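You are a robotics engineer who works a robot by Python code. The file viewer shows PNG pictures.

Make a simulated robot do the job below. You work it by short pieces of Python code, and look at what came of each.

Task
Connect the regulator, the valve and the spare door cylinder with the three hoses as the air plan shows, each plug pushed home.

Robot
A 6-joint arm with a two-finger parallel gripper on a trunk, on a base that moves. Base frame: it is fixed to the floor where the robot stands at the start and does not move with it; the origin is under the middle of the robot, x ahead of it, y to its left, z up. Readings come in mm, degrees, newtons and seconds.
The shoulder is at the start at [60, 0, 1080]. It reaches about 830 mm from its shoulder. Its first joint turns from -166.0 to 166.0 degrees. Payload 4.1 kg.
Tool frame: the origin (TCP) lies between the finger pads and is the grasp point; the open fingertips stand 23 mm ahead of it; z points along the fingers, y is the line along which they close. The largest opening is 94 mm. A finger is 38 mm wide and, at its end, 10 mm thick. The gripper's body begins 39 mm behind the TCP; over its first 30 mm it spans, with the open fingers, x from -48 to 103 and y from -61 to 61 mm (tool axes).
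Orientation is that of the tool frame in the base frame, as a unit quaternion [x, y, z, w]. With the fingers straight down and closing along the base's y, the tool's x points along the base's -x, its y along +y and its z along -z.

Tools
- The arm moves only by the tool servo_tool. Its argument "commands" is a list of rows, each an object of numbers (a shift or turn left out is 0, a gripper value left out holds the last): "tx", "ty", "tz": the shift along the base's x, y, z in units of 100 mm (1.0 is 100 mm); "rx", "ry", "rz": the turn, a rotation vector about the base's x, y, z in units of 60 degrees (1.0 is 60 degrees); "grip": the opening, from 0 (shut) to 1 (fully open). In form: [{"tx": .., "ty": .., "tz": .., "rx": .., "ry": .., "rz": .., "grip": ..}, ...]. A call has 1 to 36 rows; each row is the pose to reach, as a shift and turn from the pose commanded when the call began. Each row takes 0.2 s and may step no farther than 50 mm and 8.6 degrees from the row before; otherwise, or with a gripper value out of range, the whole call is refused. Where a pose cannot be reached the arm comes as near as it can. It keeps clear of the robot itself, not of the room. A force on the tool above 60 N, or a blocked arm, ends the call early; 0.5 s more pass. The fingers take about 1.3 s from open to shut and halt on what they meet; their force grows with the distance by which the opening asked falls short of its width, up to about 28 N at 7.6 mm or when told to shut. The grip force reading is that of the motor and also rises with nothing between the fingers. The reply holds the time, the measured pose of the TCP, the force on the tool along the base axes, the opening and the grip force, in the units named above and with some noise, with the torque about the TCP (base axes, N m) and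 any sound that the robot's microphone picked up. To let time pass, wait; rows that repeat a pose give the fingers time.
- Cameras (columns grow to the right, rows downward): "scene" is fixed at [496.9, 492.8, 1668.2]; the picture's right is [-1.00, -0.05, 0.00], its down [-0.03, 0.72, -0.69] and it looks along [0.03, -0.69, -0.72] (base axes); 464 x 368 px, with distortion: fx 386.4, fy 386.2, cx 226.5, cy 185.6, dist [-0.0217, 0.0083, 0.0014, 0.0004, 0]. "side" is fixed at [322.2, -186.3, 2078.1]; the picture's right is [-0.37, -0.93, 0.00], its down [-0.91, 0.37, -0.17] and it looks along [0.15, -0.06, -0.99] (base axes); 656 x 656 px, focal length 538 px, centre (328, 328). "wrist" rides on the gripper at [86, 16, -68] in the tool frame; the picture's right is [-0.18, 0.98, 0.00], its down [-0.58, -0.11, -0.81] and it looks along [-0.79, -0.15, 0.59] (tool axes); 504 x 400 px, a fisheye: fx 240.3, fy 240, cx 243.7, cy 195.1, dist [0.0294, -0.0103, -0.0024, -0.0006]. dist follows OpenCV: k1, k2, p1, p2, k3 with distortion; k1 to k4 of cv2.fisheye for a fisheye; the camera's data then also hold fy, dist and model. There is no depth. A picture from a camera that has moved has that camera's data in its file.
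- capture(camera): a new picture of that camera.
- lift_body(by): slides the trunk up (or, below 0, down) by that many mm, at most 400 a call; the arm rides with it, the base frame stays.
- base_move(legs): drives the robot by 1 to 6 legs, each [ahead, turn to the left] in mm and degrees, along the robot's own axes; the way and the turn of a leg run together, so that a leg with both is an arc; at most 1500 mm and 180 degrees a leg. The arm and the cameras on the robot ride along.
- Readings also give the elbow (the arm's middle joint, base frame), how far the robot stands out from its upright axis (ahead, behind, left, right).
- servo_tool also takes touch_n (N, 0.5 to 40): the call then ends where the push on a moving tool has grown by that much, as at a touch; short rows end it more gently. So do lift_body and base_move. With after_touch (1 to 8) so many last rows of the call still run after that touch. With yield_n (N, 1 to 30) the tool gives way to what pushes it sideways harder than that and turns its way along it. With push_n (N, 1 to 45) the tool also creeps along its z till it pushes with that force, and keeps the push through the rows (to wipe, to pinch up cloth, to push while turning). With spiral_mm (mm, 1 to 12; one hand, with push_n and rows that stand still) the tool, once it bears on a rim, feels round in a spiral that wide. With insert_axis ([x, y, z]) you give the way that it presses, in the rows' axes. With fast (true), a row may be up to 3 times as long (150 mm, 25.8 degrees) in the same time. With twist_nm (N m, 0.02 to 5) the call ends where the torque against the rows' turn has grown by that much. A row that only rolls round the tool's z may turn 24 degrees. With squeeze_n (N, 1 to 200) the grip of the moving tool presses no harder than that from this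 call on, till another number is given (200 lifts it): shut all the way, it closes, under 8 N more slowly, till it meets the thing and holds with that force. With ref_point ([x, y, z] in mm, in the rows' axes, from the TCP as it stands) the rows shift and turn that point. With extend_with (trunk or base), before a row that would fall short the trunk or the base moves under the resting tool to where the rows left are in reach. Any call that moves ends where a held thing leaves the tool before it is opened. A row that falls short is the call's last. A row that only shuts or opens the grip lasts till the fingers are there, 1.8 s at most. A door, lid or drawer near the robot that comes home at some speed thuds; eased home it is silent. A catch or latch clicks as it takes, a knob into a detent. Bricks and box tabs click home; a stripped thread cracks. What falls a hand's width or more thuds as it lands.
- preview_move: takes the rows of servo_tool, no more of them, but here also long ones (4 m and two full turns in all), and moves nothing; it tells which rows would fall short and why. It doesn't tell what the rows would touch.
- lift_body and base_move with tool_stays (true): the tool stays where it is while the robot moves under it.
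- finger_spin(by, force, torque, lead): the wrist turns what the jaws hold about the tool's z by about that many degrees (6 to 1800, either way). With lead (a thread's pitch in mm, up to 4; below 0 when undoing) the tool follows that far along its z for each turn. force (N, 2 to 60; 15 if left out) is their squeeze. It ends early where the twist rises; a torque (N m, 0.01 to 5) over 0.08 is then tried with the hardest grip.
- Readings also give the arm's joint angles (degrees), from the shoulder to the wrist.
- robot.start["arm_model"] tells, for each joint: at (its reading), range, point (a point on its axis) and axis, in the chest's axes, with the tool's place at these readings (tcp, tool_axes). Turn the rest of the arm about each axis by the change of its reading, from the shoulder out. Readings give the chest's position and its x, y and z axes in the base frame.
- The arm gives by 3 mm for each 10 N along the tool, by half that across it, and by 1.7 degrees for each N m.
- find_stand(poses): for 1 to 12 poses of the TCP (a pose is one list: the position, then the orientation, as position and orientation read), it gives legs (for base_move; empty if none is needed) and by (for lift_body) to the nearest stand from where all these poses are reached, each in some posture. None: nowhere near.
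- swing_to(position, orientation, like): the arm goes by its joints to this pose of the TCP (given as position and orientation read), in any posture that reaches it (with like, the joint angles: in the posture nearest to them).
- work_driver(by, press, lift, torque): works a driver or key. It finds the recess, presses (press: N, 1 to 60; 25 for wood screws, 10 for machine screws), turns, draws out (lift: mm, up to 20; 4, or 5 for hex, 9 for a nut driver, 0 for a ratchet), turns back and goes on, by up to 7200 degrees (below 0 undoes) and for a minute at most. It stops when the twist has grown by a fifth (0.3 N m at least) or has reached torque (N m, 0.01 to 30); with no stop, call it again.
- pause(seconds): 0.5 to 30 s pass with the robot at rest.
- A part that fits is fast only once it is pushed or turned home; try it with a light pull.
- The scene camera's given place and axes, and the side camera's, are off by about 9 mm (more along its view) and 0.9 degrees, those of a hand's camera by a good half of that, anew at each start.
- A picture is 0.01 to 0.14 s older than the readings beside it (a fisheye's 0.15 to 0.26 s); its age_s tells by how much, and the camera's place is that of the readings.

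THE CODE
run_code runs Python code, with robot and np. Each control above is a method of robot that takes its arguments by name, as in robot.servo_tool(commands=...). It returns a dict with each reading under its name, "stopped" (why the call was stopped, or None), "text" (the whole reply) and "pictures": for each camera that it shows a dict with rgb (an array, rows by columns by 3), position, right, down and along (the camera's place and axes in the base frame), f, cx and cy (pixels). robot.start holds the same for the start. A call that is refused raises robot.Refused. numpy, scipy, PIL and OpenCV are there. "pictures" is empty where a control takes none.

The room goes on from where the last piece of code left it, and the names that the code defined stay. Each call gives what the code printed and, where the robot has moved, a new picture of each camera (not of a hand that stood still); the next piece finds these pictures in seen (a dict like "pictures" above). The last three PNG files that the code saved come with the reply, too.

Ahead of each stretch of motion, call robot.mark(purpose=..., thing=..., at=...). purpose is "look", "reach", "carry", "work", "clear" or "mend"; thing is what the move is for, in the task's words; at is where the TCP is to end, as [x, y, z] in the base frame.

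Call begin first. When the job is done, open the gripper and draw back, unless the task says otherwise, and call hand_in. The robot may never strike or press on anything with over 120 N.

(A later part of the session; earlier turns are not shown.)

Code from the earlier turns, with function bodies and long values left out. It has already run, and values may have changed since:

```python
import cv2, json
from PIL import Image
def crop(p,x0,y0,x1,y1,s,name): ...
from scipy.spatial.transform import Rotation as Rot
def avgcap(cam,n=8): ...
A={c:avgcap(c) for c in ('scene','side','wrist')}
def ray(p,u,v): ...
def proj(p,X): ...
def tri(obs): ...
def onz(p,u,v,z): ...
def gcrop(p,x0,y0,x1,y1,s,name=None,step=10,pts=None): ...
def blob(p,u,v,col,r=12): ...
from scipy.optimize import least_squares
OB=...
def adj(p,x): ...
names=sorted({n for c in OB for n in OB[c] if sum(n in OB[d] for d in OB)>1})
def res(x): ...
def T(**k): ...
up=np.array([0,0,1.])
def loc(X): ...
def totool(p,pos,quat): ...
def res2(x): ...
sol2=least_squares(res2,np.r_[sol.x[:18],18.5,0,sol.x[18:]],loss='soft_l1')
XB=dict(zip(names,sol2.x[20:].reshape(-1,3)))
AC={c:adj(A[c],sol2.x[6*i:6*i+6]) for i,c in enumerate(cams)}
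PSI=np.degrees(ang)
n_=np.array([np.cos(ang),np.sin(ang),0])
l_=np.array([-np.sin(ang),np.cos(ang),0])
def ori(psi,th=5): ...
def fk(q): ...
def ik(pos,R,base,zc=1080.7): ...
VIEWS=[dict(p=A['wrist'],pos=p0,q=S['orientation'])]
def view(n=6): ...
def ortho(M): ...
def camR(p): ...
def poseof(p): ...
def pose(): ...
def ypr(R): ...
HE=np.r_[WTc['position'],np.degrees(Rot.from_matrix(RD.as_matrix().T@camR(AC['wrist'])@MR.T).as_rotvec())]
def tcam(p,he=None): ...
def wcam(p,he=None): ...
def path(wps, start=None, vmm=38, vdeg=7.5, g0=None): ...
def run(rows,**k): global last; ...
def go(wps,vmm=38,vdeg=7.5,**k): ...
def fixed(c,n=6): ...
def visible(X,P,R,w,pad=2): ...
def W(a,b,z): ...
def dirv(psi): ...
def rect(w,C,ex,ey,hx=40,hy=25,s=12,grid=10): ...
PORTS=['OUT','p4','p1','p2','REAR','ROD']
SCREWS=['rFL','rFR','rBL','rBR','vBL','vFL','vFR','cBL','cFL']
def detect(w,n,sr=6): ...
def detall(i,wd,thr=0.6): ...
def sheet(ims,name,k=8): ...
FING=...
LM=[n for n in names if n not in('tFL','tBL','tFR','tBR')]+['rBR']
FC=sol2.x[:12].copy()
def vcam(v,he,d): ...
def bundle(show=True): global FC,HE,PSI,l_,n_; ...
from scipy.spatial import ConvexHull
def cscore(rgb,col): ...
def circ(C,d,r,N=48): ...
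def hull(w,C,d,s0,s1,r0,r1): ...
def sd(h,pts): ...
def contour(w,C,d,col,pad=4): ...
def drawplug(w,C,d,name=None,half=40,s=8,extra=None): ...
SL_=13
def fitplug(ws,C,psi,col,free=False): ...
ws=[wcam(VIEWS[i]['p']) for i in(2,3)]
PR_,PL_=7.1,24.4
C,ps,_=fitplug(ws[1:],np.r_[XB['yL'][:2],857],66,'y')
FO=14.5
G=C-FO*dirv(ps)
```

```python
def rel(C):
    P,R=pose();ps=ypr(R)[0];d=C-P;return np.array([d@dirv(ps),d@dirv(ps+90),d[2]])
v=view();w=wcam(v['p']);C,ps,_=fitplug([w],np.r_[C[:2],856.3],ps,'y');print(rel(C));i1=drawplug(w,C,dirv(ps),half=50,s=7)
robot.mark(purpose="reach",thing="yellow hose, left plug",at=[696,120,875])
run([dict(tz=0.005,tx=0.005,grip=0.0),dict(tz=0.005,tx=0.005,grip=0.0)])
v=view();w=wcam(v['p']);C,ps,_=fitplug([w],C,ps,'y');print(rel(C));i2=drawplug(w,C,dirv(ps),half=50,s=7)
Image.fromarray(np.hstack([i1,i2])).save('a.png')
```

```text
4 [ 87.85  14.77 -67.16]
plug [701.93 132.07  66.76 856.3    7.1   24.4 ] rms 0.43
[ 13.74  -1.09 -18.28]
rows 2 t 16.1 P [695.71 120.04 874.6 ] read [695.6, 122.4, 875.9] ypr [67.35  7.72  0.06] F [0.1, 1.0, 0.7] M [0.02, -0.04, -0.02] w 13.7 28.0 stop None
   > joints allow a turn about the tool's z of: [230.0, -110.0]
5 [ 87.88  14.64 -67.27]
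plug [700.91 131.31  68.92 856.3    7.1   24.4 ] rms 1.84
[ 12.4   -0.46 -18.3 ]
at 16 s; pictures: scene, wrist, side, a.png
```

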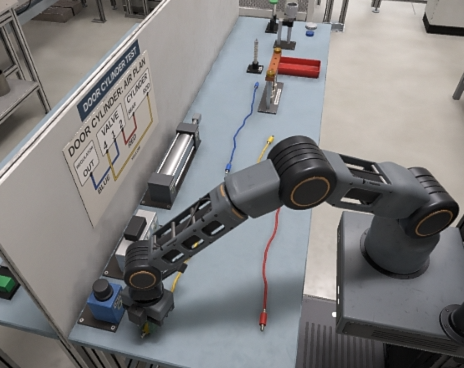

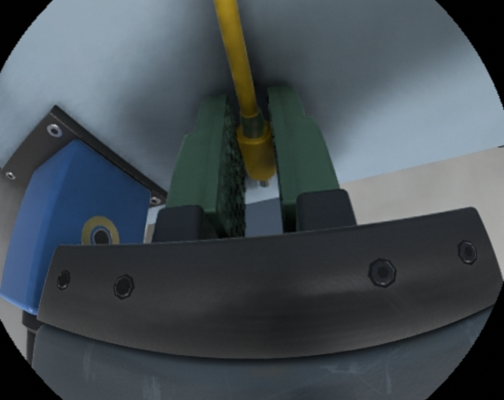

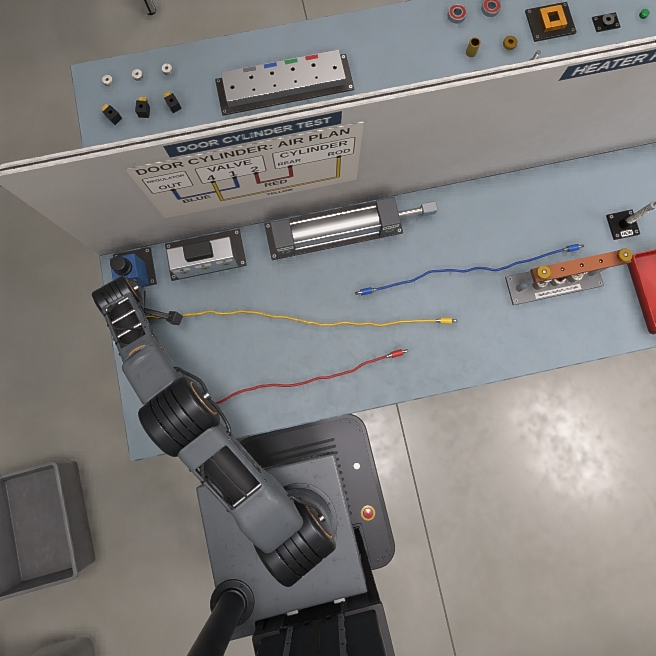

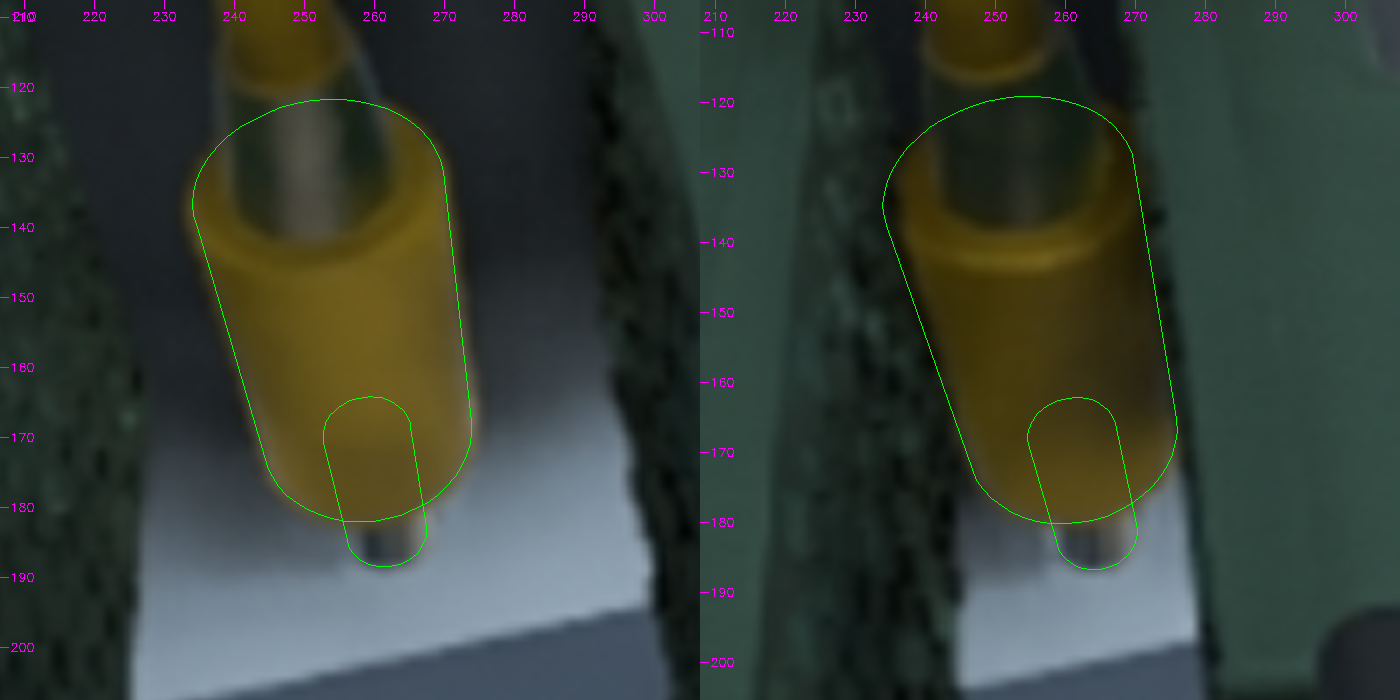

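```python
P,R=pose();PT=R.inv().apply(12.7*dirv(ypr(R)[0])-0.4*dirv(ypr(R)[0]+90)-18.3*up);DT=R.inv().apply(dirv(ypr(R)[0]));TH=ypr(R)[1]
def tcp_for(port,gap):
    return XB[port]-gap*n_-ori(PSI,TH).apply(PT+(PL_/2+SL_)*DT)
E=tcp_for('p4',12);print(E,loc(E),loc(P))
robot.mark(purpose="carry",thing="yellow hose plug to valve port 4",at=[float(x) for x in E])
go([(W(-76,0,905),64,TH),(W(-92,-62,925),25,TH),(W(-74,-119,913),PSI+2,TH),(E,PSI,TH)],vmm=25,vdeg=7)
def aim(port,name='a.png',sr=6):
    v=view();w=wcam(v['p']);P,R=pose();C=P+R.apply(PT);d=R.apply(DT)
    uv,sc,im,X=detect(w,port,sr);tip=C+(PL_/2+SL_)*d
    print('port seen - map (l,z)',((X-XB[port])@l_).round(2),(X-XB[port])[2].round(2),'score',round(sc,2))
    print('port seen - tip (a,l,z)',np.array([(X-tip)@n_,(X-tip)@l_,(X-tip)[2]]))
    i1=drawplug(w,C,d,half=55,s=7,extra=[uv,proj(w,XB[port])[0]]);i2=rect(w,X,l_,up,19.25,19.25,20,5)
    for rr in(3.3,5,9.7):cv2.circle(i2,(385,385),int(rr*20),(0,255,0),1)
    Image.fromarray(np.hstack([i1,i2])).save(name);return X,tip
X,tip=aim('p4')
```

```text
[694.94  -8.24 910.88] [ -49.79 -122.17  910.88] [-71.26   4.3  874.6 ]
rows 15 t 19.6 P [695.31  -8.16 912.75] read [694.3, -7.6, 912.5] ypr [-9.58  8.03 -0.07] F [1.1, 0.1, -0.2] M [0.03, 0.01, 0.03] w 13.6 27.9 stop None
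   > joints allow a turn about the tool's z of: [150.0, -190.0]
6 [ 84.58  15.63 -68.15]
port seen - map (l,z) -1.67 4.33 score 0.67
port seen - tip (a,l,z) [11.56 -2.04  2.26]
at 20 s; pictures: scene, wrist, side, a.png
```

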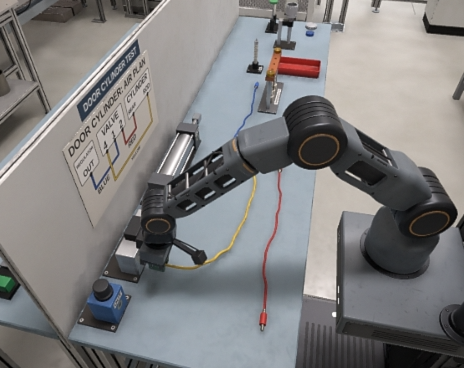

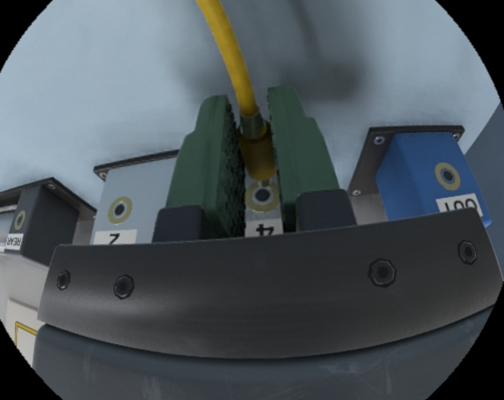

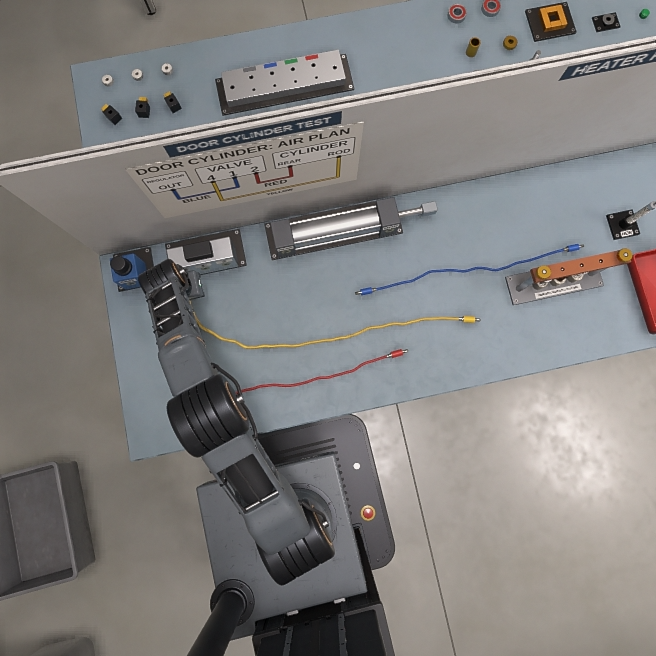

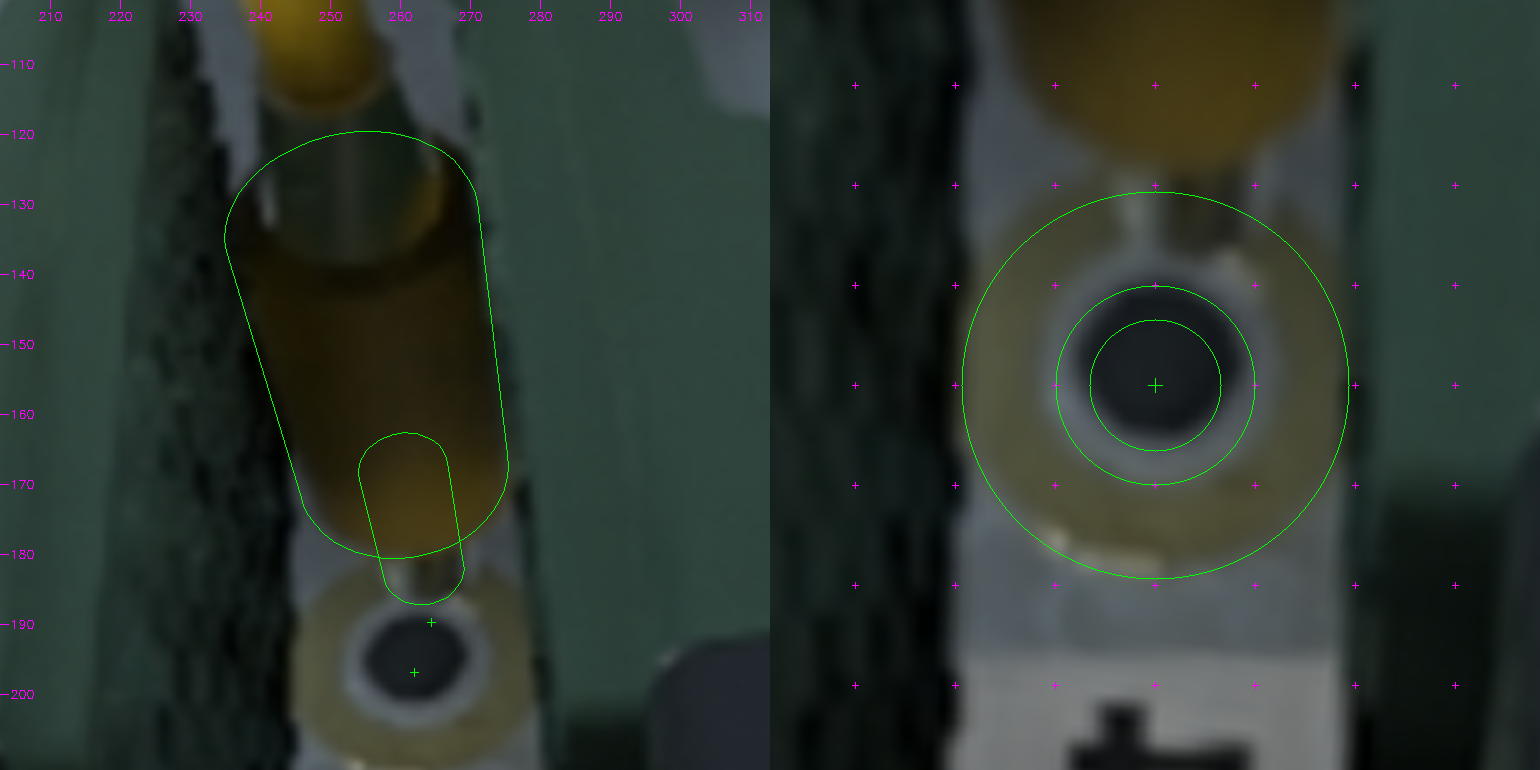

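```python
w=wcam(VIEWS[6]['p']);uv4=proj(w,X-1.0*up+0.1*l_)[0]
ims=detall(4,30,0.75)+detall(5,14,0.75)+detall(6,14,0.75)
VIEWS[6]['ob']['p4']=uv4
sheet(ims,'a.png')
for i in(4,5,6):print(i,list(VIEWS[i]['ob']))
bundle()
```

```text
4 ['rFR']
5 ['rFR']
6 ['OUT', 'p2', 'REAR', 'rFR', 'p4']
view [-1.92 -1.24  0.24 -0.12 -0.03 -0.09] 0.43
view [ 0.07  0.17 -0.04  0.12 -0.02  0.09] 0.22
view [ 0.01  0.08 -0.12 -0.01  0.01  0.08] 0.34
view [ 0.04 -1.45  0.06 -0.    0.03 -0.18] 0.37
view [ 0.22 -1.26  0.31 -0.02 -0.02 -0.02] 0.2
view [ 0.14  0.32  0.24 -0.01 -0.02  0.03] 0.11
view [-0.75  0.97 -2.36  0.02  0.05  0.03] 0.31
fing [ 0.2  -0.89 -0.51 -0.62 -0.07  0.99 -0.79 -0.2   1.16 -0.61 -1.29  0.63  0.97 -0.9  -0.95  0.66  0.81  3.07  0.3   2.13]
HE [ 60.55   6.41 -56.28  -0.08   0.39  -0.42] 18.070772853953127 cost 36.09056377087674 PSI -9.71545654912618
OUT [765.33 102.95 892.65]
p4 [744.69 -18.17 892.6 ]
p1 [736.59 -65.38 892.64]
p2 [ 728.47 -112.78  892.66]
REAR [ 704.79 -250.22  892.64]
ROD [ 663.81 -489.99  892.57]
yL [703.53 132.39 855.62]
at 20 s; pictures: a.png
```

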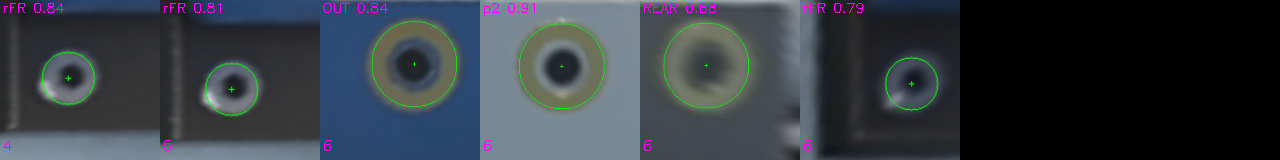

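```python
def localize(v,sg=1.5):
    v['PR']=poseof(v['p']);ns=list(v['ob'])
    def f(d): return np.r_[(proj(vcam(v,HE,d),[XB[n] for n in ns])-np.array([v['ob'][n] for n in ns])).ravel()/0.4,d[:3]/sg,d[3:]/0.2]
    s=least_squares(f,np.zeros(6),loss='soft_l1');d=s.x;P,R=v['PR']
    print('loc',ns,d,'max px',(np.abs(s.fun[:-6]).max()*0.4).round(2))
    return P+d[:3],Rot.from_rotvec(np.radians(d[3:]))*Rot.from_matrix(R),vcam(v,HE,d)
def hole(w,X,sr=3):
    s=10;h=5;im=rect(w,X,-l_,-up,h+sr,h+sr,s,0).astype(np.float32)[...,2]
    yy,xx=np.mgrid[-h*s:h*s+1,-h*s:h*s+1]/s;rr=np.hypot(xx,yy)
    t=cv2.GaussianBlur((rr>3.9).astype(np.float32),(0,0),4);mk=(rr<=5).astype(np.float32)
    m=cv2.matchTemplate(im,t,cv2.TM_CCOEFF_NORMED,mask=mk);_,sc,_,(x,y)=cv2.minMaxLoc(m)
    return X-(x/s-sr)*l_-(y/s-sr)*up,sc
def tiperr(port,P,R):
    e=XB[port]-(P+R.apply(PT+(PL_/2+SL_)*DT));e=np.array([e@n_,e@l_,e[2]]);d=R.apply(DT)
    print('port - tip (a,l,z)',e,'plug yaw,pitch off',np.degrees([d@l_,d[2]]));return e
def aim(port,name='a.png',usehole=True):
    v=view();i=len(VIEWS)-1;ims=detall(i,14,0.72);v['ob'].pop(port,None)
    w=localize(v)[2] if v['ob'] else wcam(v['p'])
    if usehole:
        X,sc=hole(w,XB[port],4);print('hole',round(sc,2),X-XB[port]);v['ob'][port]=proj(w,X)[0]
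    P,R,w=localize(v);C=P+R.apply(PT);d=R.apply(DT)
    w=dict(w);w['rgb']=(255*(w['rgb']/255)**0.65).astype(np.uint8)
    i1=drawplug(w,C,d,half=55,s=7,extra=proj(w,XB[port]));i2=rect(w,XB[port],l_,up,19.25,19.25,20,5)
    for rr in(3.9,9.9):cv2.circle(i2,(385,385),int(rr*20),(0,255,0),1)
    top=np.hstack([i1,i2]);bot=np.zeros((160,top.shape[1],3),np.uint8)
    for k,m in enumerate(ims[:9]):bot[:,160*k:160*k+160]=m
    Image.fromarray(np.vstack([top,bot])).save(name);return tiperr(port,P,R)
Pt,Rt,w=localize(VIEWS[6]);e=tiperr('p4',Pt,Rt);print(hole(w,XB['p4'])[0]-XB['p4'])
def srow(a=0,b=0,z=0,**k):
    d=(a*n_+b*l_+z*up)/100;return dict(tx=float(d[0]),ty=float(d[1]),tz=float(d[2]),**k)
robot.mark(purpose="work",thing="yellow hose plug into valve port 4",at=[float(x) for x in tcp_for('p4',-13)])
run([srow((e[0]-3)*f,e[1]*g,e[2]*g) for f,g in[(.3,.6),(.7,1),(1,1)]])
e=aim('p4',usehole=False)
```

```text
loc ['OUT', 'p2', 'REAR', 'rFR', 'p4'] [-0.8   1.02 -2.36  0.02  0.05  0.03] max px 0.26
port - tip (a,l,z) [13.34 -2.05  0.35] plug yaw,pitch off [0.14 0.25]
[ 0.05  0.3  -0.4 ]
rows 3 t 20.4 P [704.65 -11.7  911.32] read [705.3, -9.7, 911.5] ypr [-9.59  7.96 -0.02] F [-0.2, -0.4, -0.9] M [0.01, -0.03, 0.02] w 13.6 27.8 stop None
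   > joints allow a turn about the tool's z of: [150.0, -190.0]
7 [ 85.94  13.89 -68.04]
loc ['OUT', 'p2', 'REAR', 'rFR', 'cFL'] [-1.57  0.44 -0.62 -0.05 -0.01  0.05] max px 0.27
loc ['OUT', 'p2', 'REAR', 'rFR', 'cFL'] [-1.57  0.44 -0.62 -0.05 -0.01  0.05] max px 0.27
port - tip (a,l,z) [4.19 0.55 0.02] plug yaw,pitch off [0.17 0.26]
at 20 s; pictures: scene, wrist, side, a.png
```

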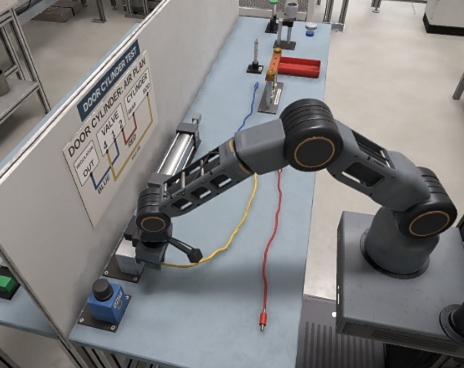

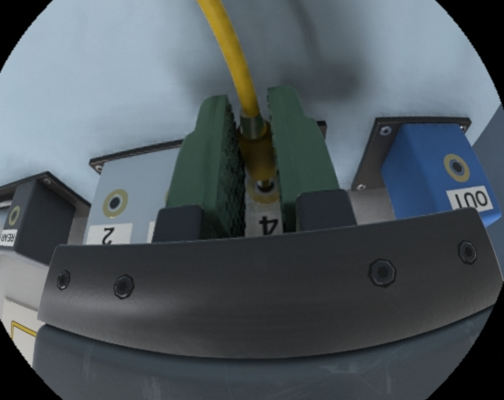

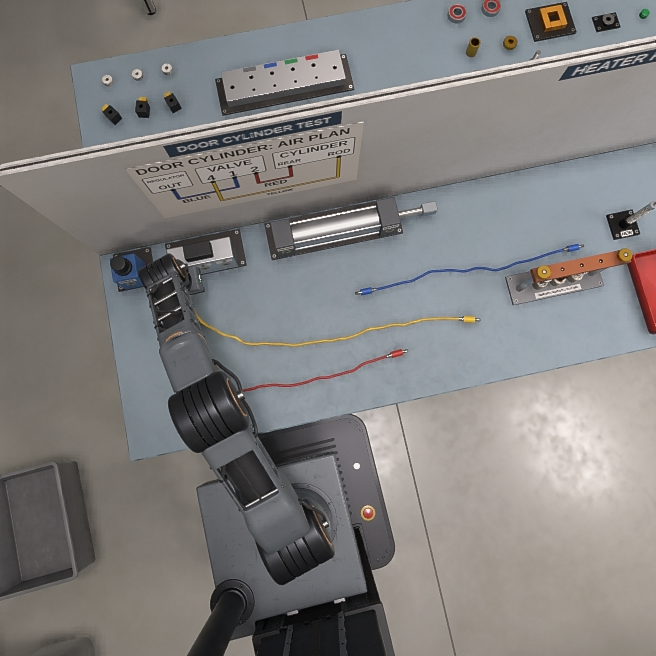

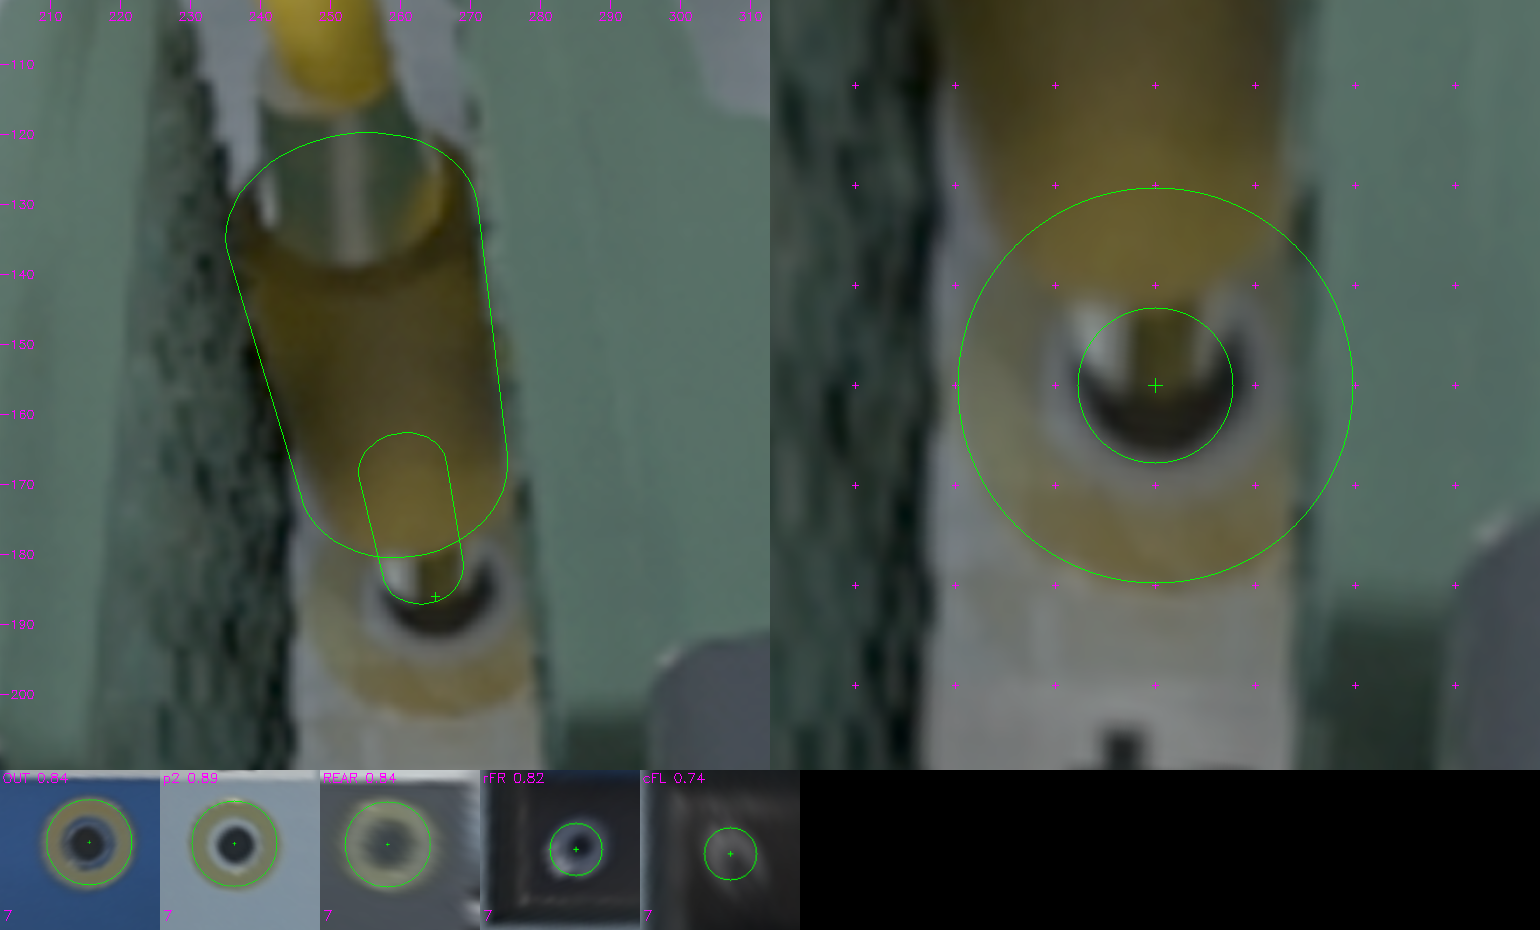

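```python
P0,_=pose()
r=run([srow(1.5*i,0.6,0) for i in range(1,13)],touch_n=8)
print('went',(pose()[0]-P0)@n_)
e=aim('p4',usehole=False)
```

```text
rows 12 t 22.6 P [713.11 -12.85 913.28] read [713.3, -11.9, 914.0] ypr [-9.69  7.88 -0.03] F [-0.9, 1.5, 0.2] M [0.02, -0.02, 0.01] w 13.6 27.9 stop stopped in row 9: the force on the tool changed by as much as was asked; the commanded pose now lies on the row's line, as far along as the tool got
   > joints allow a turn about the tool's z of: [150.0, -190.0]
   > stopped in row 9: the force on the tool changed by as much as was asked; the commanded pose now lies on the row's line, as far along as the tool got
went 8.533477887667125
8 [ 85.61  15.17 -67.59]
loc ['OUT', 'p2', 'REAR', 'rFR', 'rBR'] [ 0.58  0.05 -1.37 -0.04 -0.06  0.05] max px 0.18
loc ['OUT', 'p2', 'REAR', 'rFR', 'rBR'] [ 0.58  0.05 -1.37 -0.04 -0.06  0.05] max px 0.18
port - tip (a,l,z) [-6.51  0.34 -1.16] plug yaw,pitch off [0.07 0.22]
at 23 s; pictures: scene, wrist, side, a.png
```

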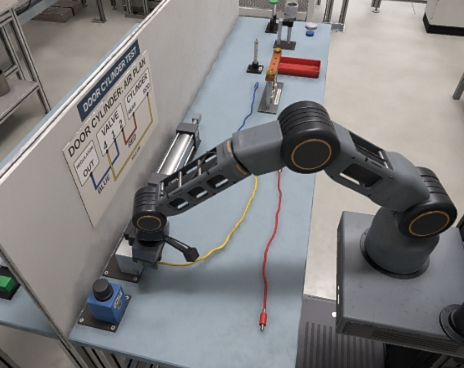

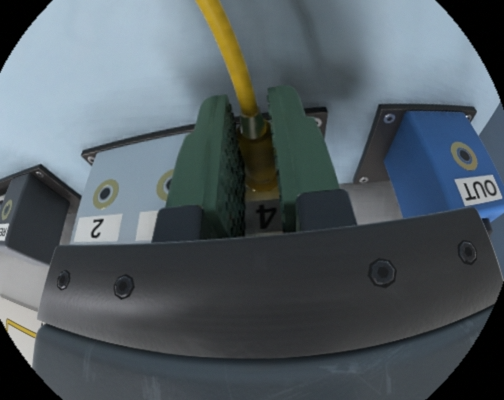

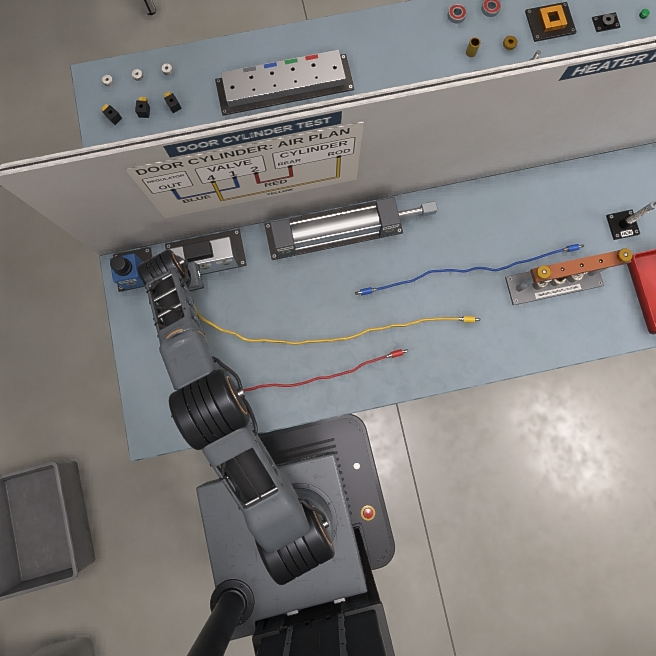

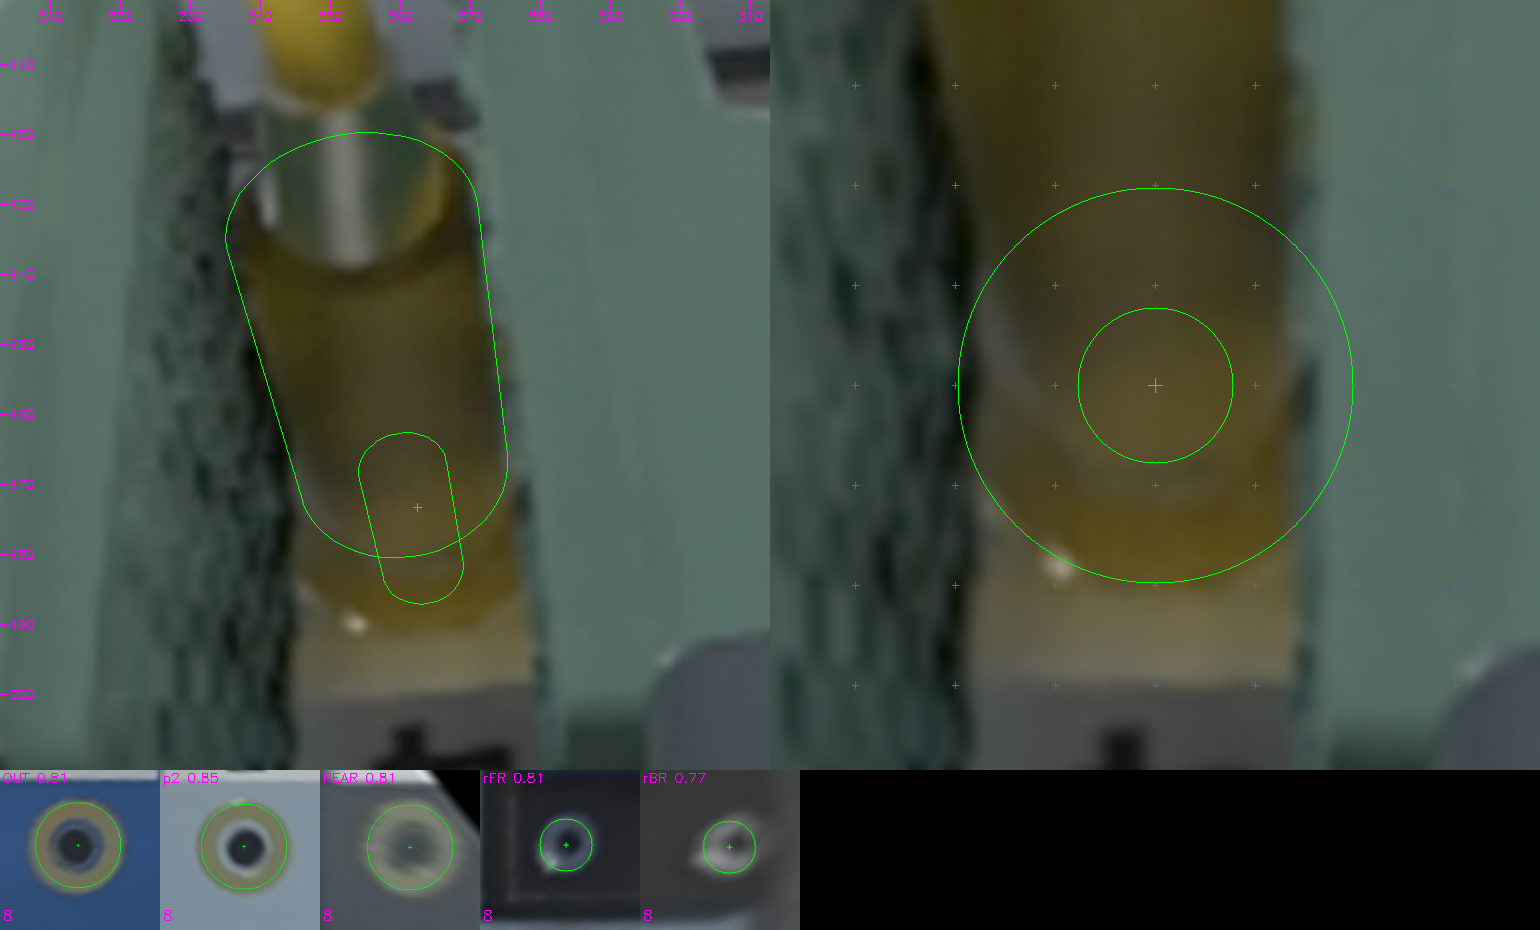

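```python
r=run([srow(1.2*i,0.3,-0.7) for i in range(1,13)],touch_n=28)
e=aim('p4',usehole=False)
```

```text
rows 12 t 25.9 P [718.32 -12.93 913.83] read [717.6, -13.5, 912.3] ypr [-9.89  7.21 -0.18] F [-9.2, 1.5, 3.1] M [-0.05, 0.07, 0.02] w 13.6 28.0 stop stopped in row 12: the force on the tool changed by as much as was asked; the commanded pose now lies on the row's line, as far along as the tool got
   > joints allow a turn about the tool's z of: [150.0, -190.0]
   > heard: snap
   > stopped in row 12: the force on the tool changed by as much as was asked; the commanded pose now lies on the row's line, as far along as the tool got
9 [ 84.85  16.46 -69.61]
loc ['OUT', 'p2', 'rFR', 'rBR', 'cFL'] [ 0.88 -0.71 -1.7  -0.   -0.02  0.08] max px 0.21
loc ['OUT', 'p2', 'rFR', 'rBR', 'cFL'] [ 0.88 -0.71 -1.7  -0.   -0.02  0.08] max px 0.21
port - tip (a,l,z) [-11.85   0.4   -0.9 ] plug yaw,pitch off [-0.13 -0.49]
at 26 s; pictures: scene, wrist, side, a.png
```

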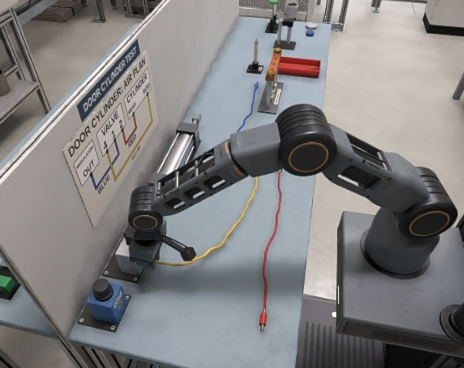

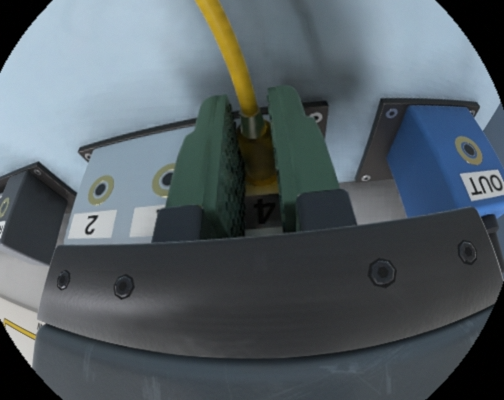

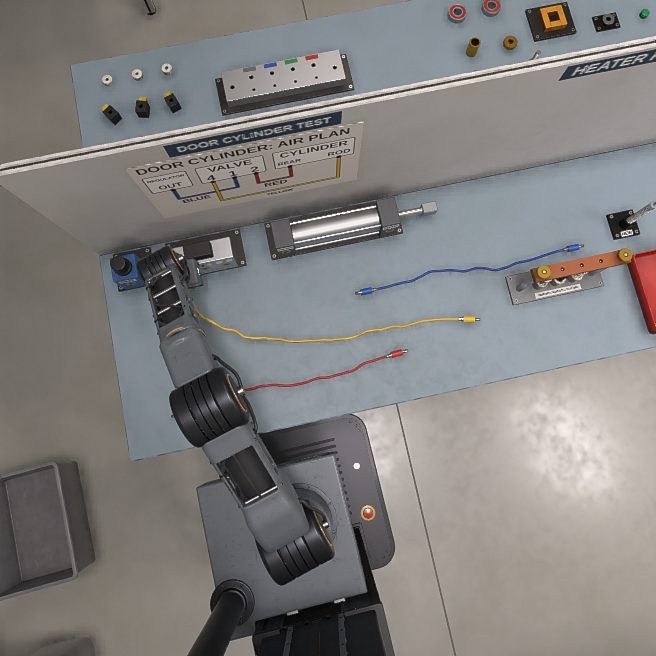

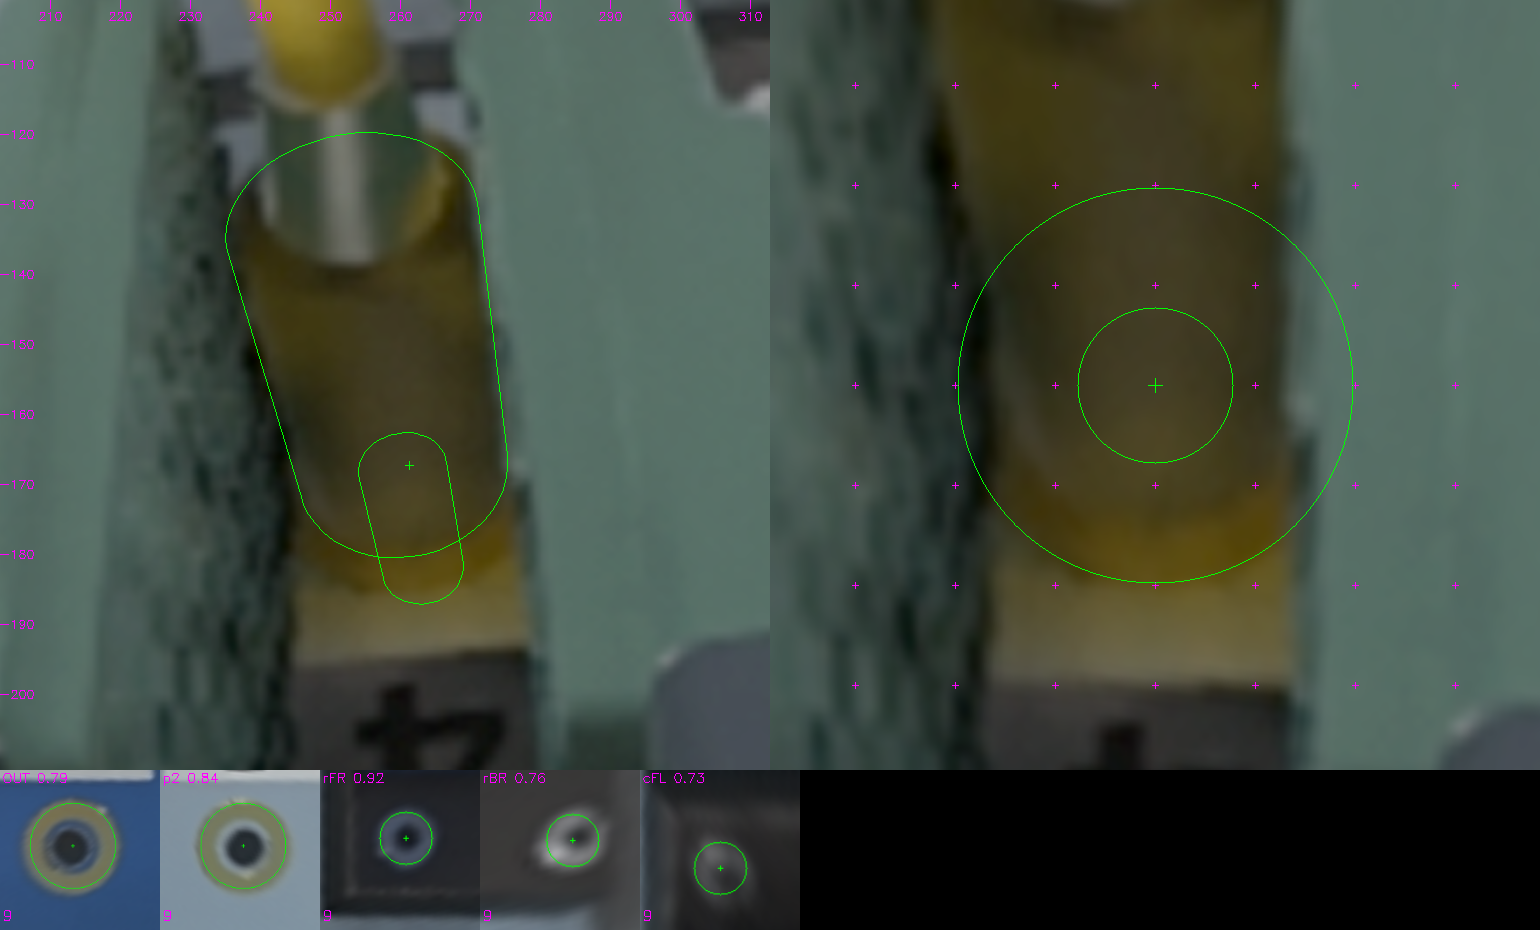

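```python
robot.mark(purpose="work",thing="light pull on the yellow plug in valve port 4",at=[float(x) for x in tcp_for('p4',-11)])
r=run([srow(-1.5),srow(-3),srow(-4.2)])
e=aim('p4',usehole=False)
```

```text
rows 3 t 26.7 P [717.79 -13.03 911.72] read [717.3, -13.5, 911.8] ypr [-9.96  8.02 -0.06] F [-0.3, -0.1, 0.4] M [-0.01, 0.06, -0.03] w 13.6 27.7 stop None
   > joints allow a turn about the tool's z of: [150.0, -190.0]
10 [ 85.26  16.93 -67.89]
loc ['OUT', 'p2', 'rFR', 'rBR'] [ 1.03 -0.25 -0.03  0.01 -0.05 -0.04] max px 0.16
loc ['OUT', 'p2', 'rFR', 'rBR'] [ 1.03 -0.25 -0.03  0.01 -0.05 -0.04] max px 0.16
port - tip (a,l,z) [-11.69   0.19  -1.02] plug yaw,pitch off [-0.3   0.34]
at 27 s; pictures: scene, wrist, side, a.png
```

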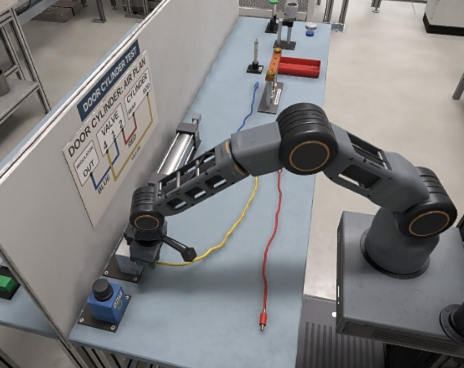

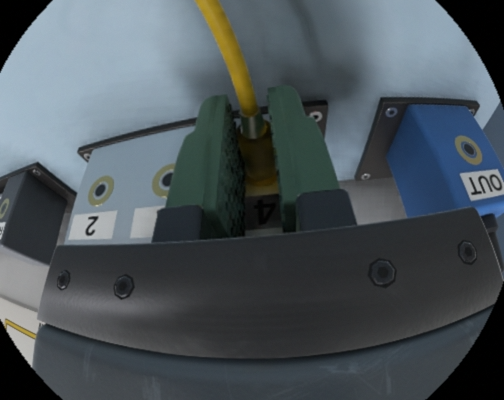

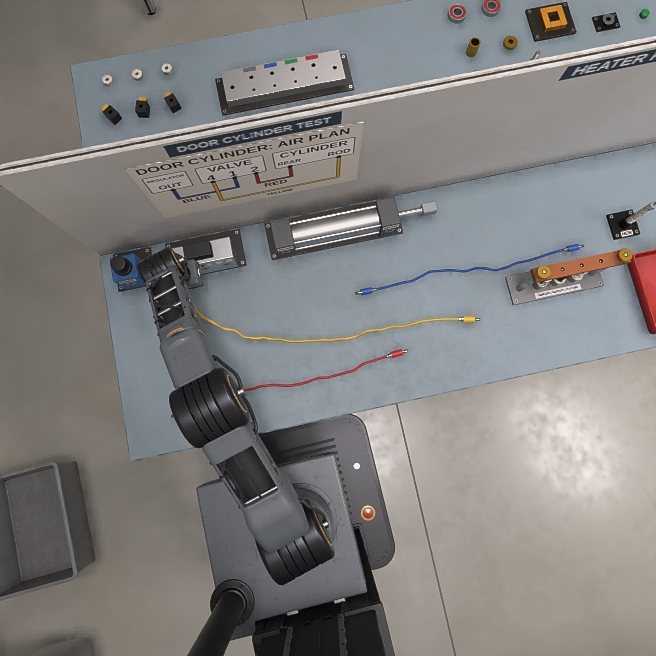

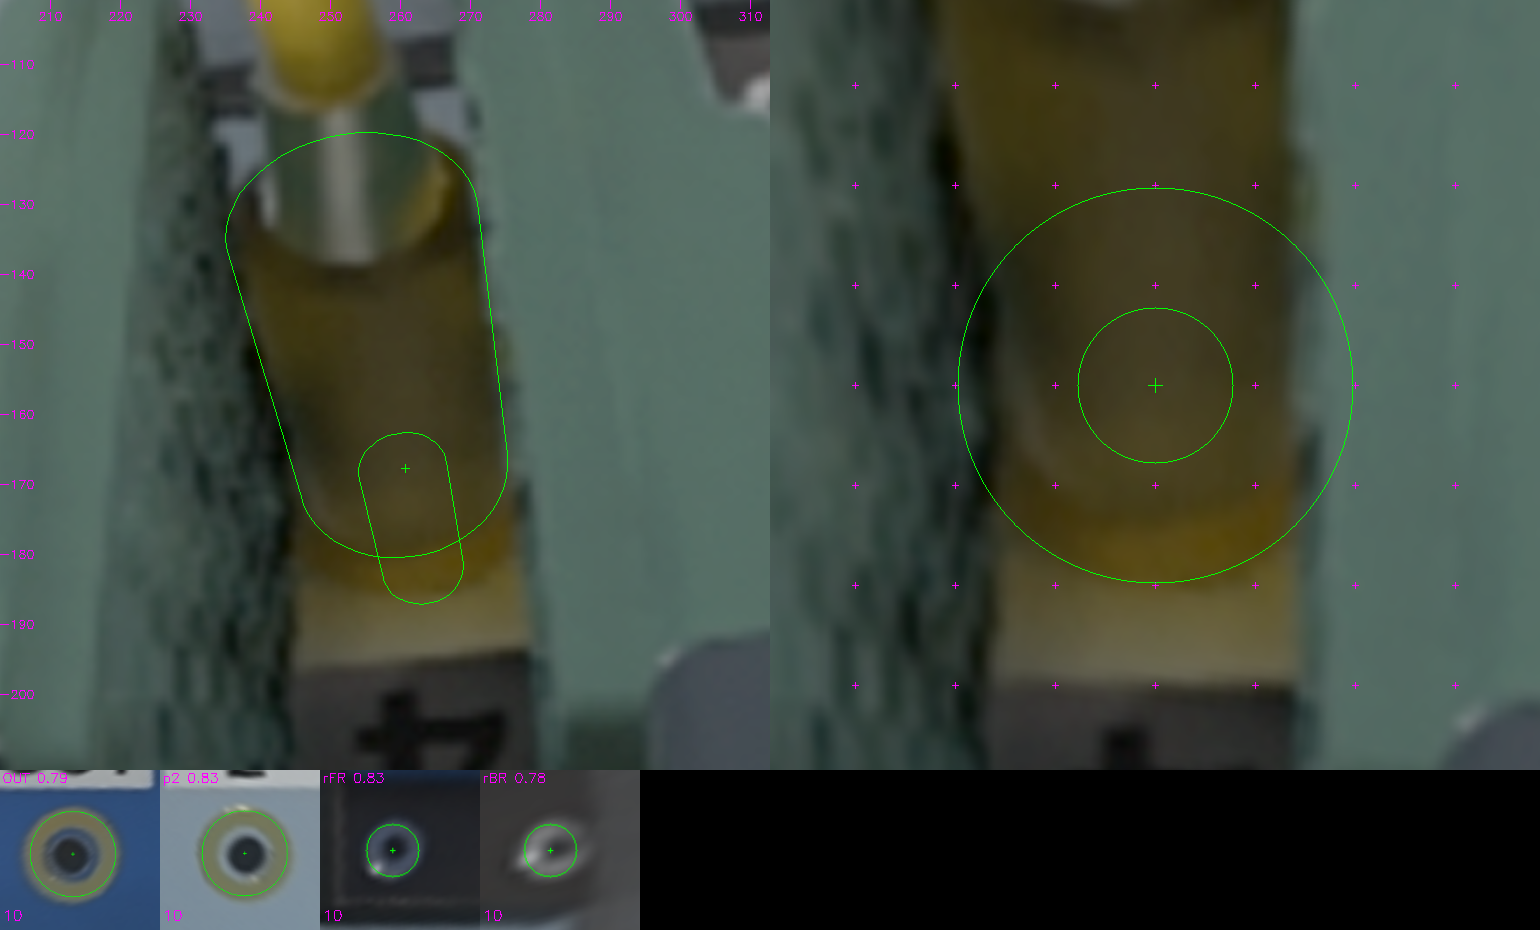

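```python
r=run([srow(-1.5),srow(-3)])
e=aim('p4',name='/tmp/x.jpg',usehole=False)
```

```text
rows 2 t 27.3 P [718.51 -13.62 911.87] read [717.6, -13.4, 911.5] ypr [-9.97  8.55  0.04] F [8.0, -0.8, -1.5] M [-0.07, -0.08, -0.02] w 13.6 28.0 stop None
   > joints allow a turn about the tool's z of: [150.0, -190.0]
11 [ 84.61  16.15 -68.37]
loc ['OUT', 'p2', 'rFR', 'rBR', 'cFL'] [ 0.2   0.22 -0.44 -0.03  0.07  0.02] max px 0.28
loc ['OUT', 'p2', 'rFR', 'rBR', 'cFL'] [ 0.2   0.22 -0.44 -0.03  0.07  0.02] max px 0.28
port - tip (a,l,z) [-11.73   0.26  -1.02] plug yaw,pitch off [-0.24  0.76]
at 27 s; pictures: scene, wrist, side
```

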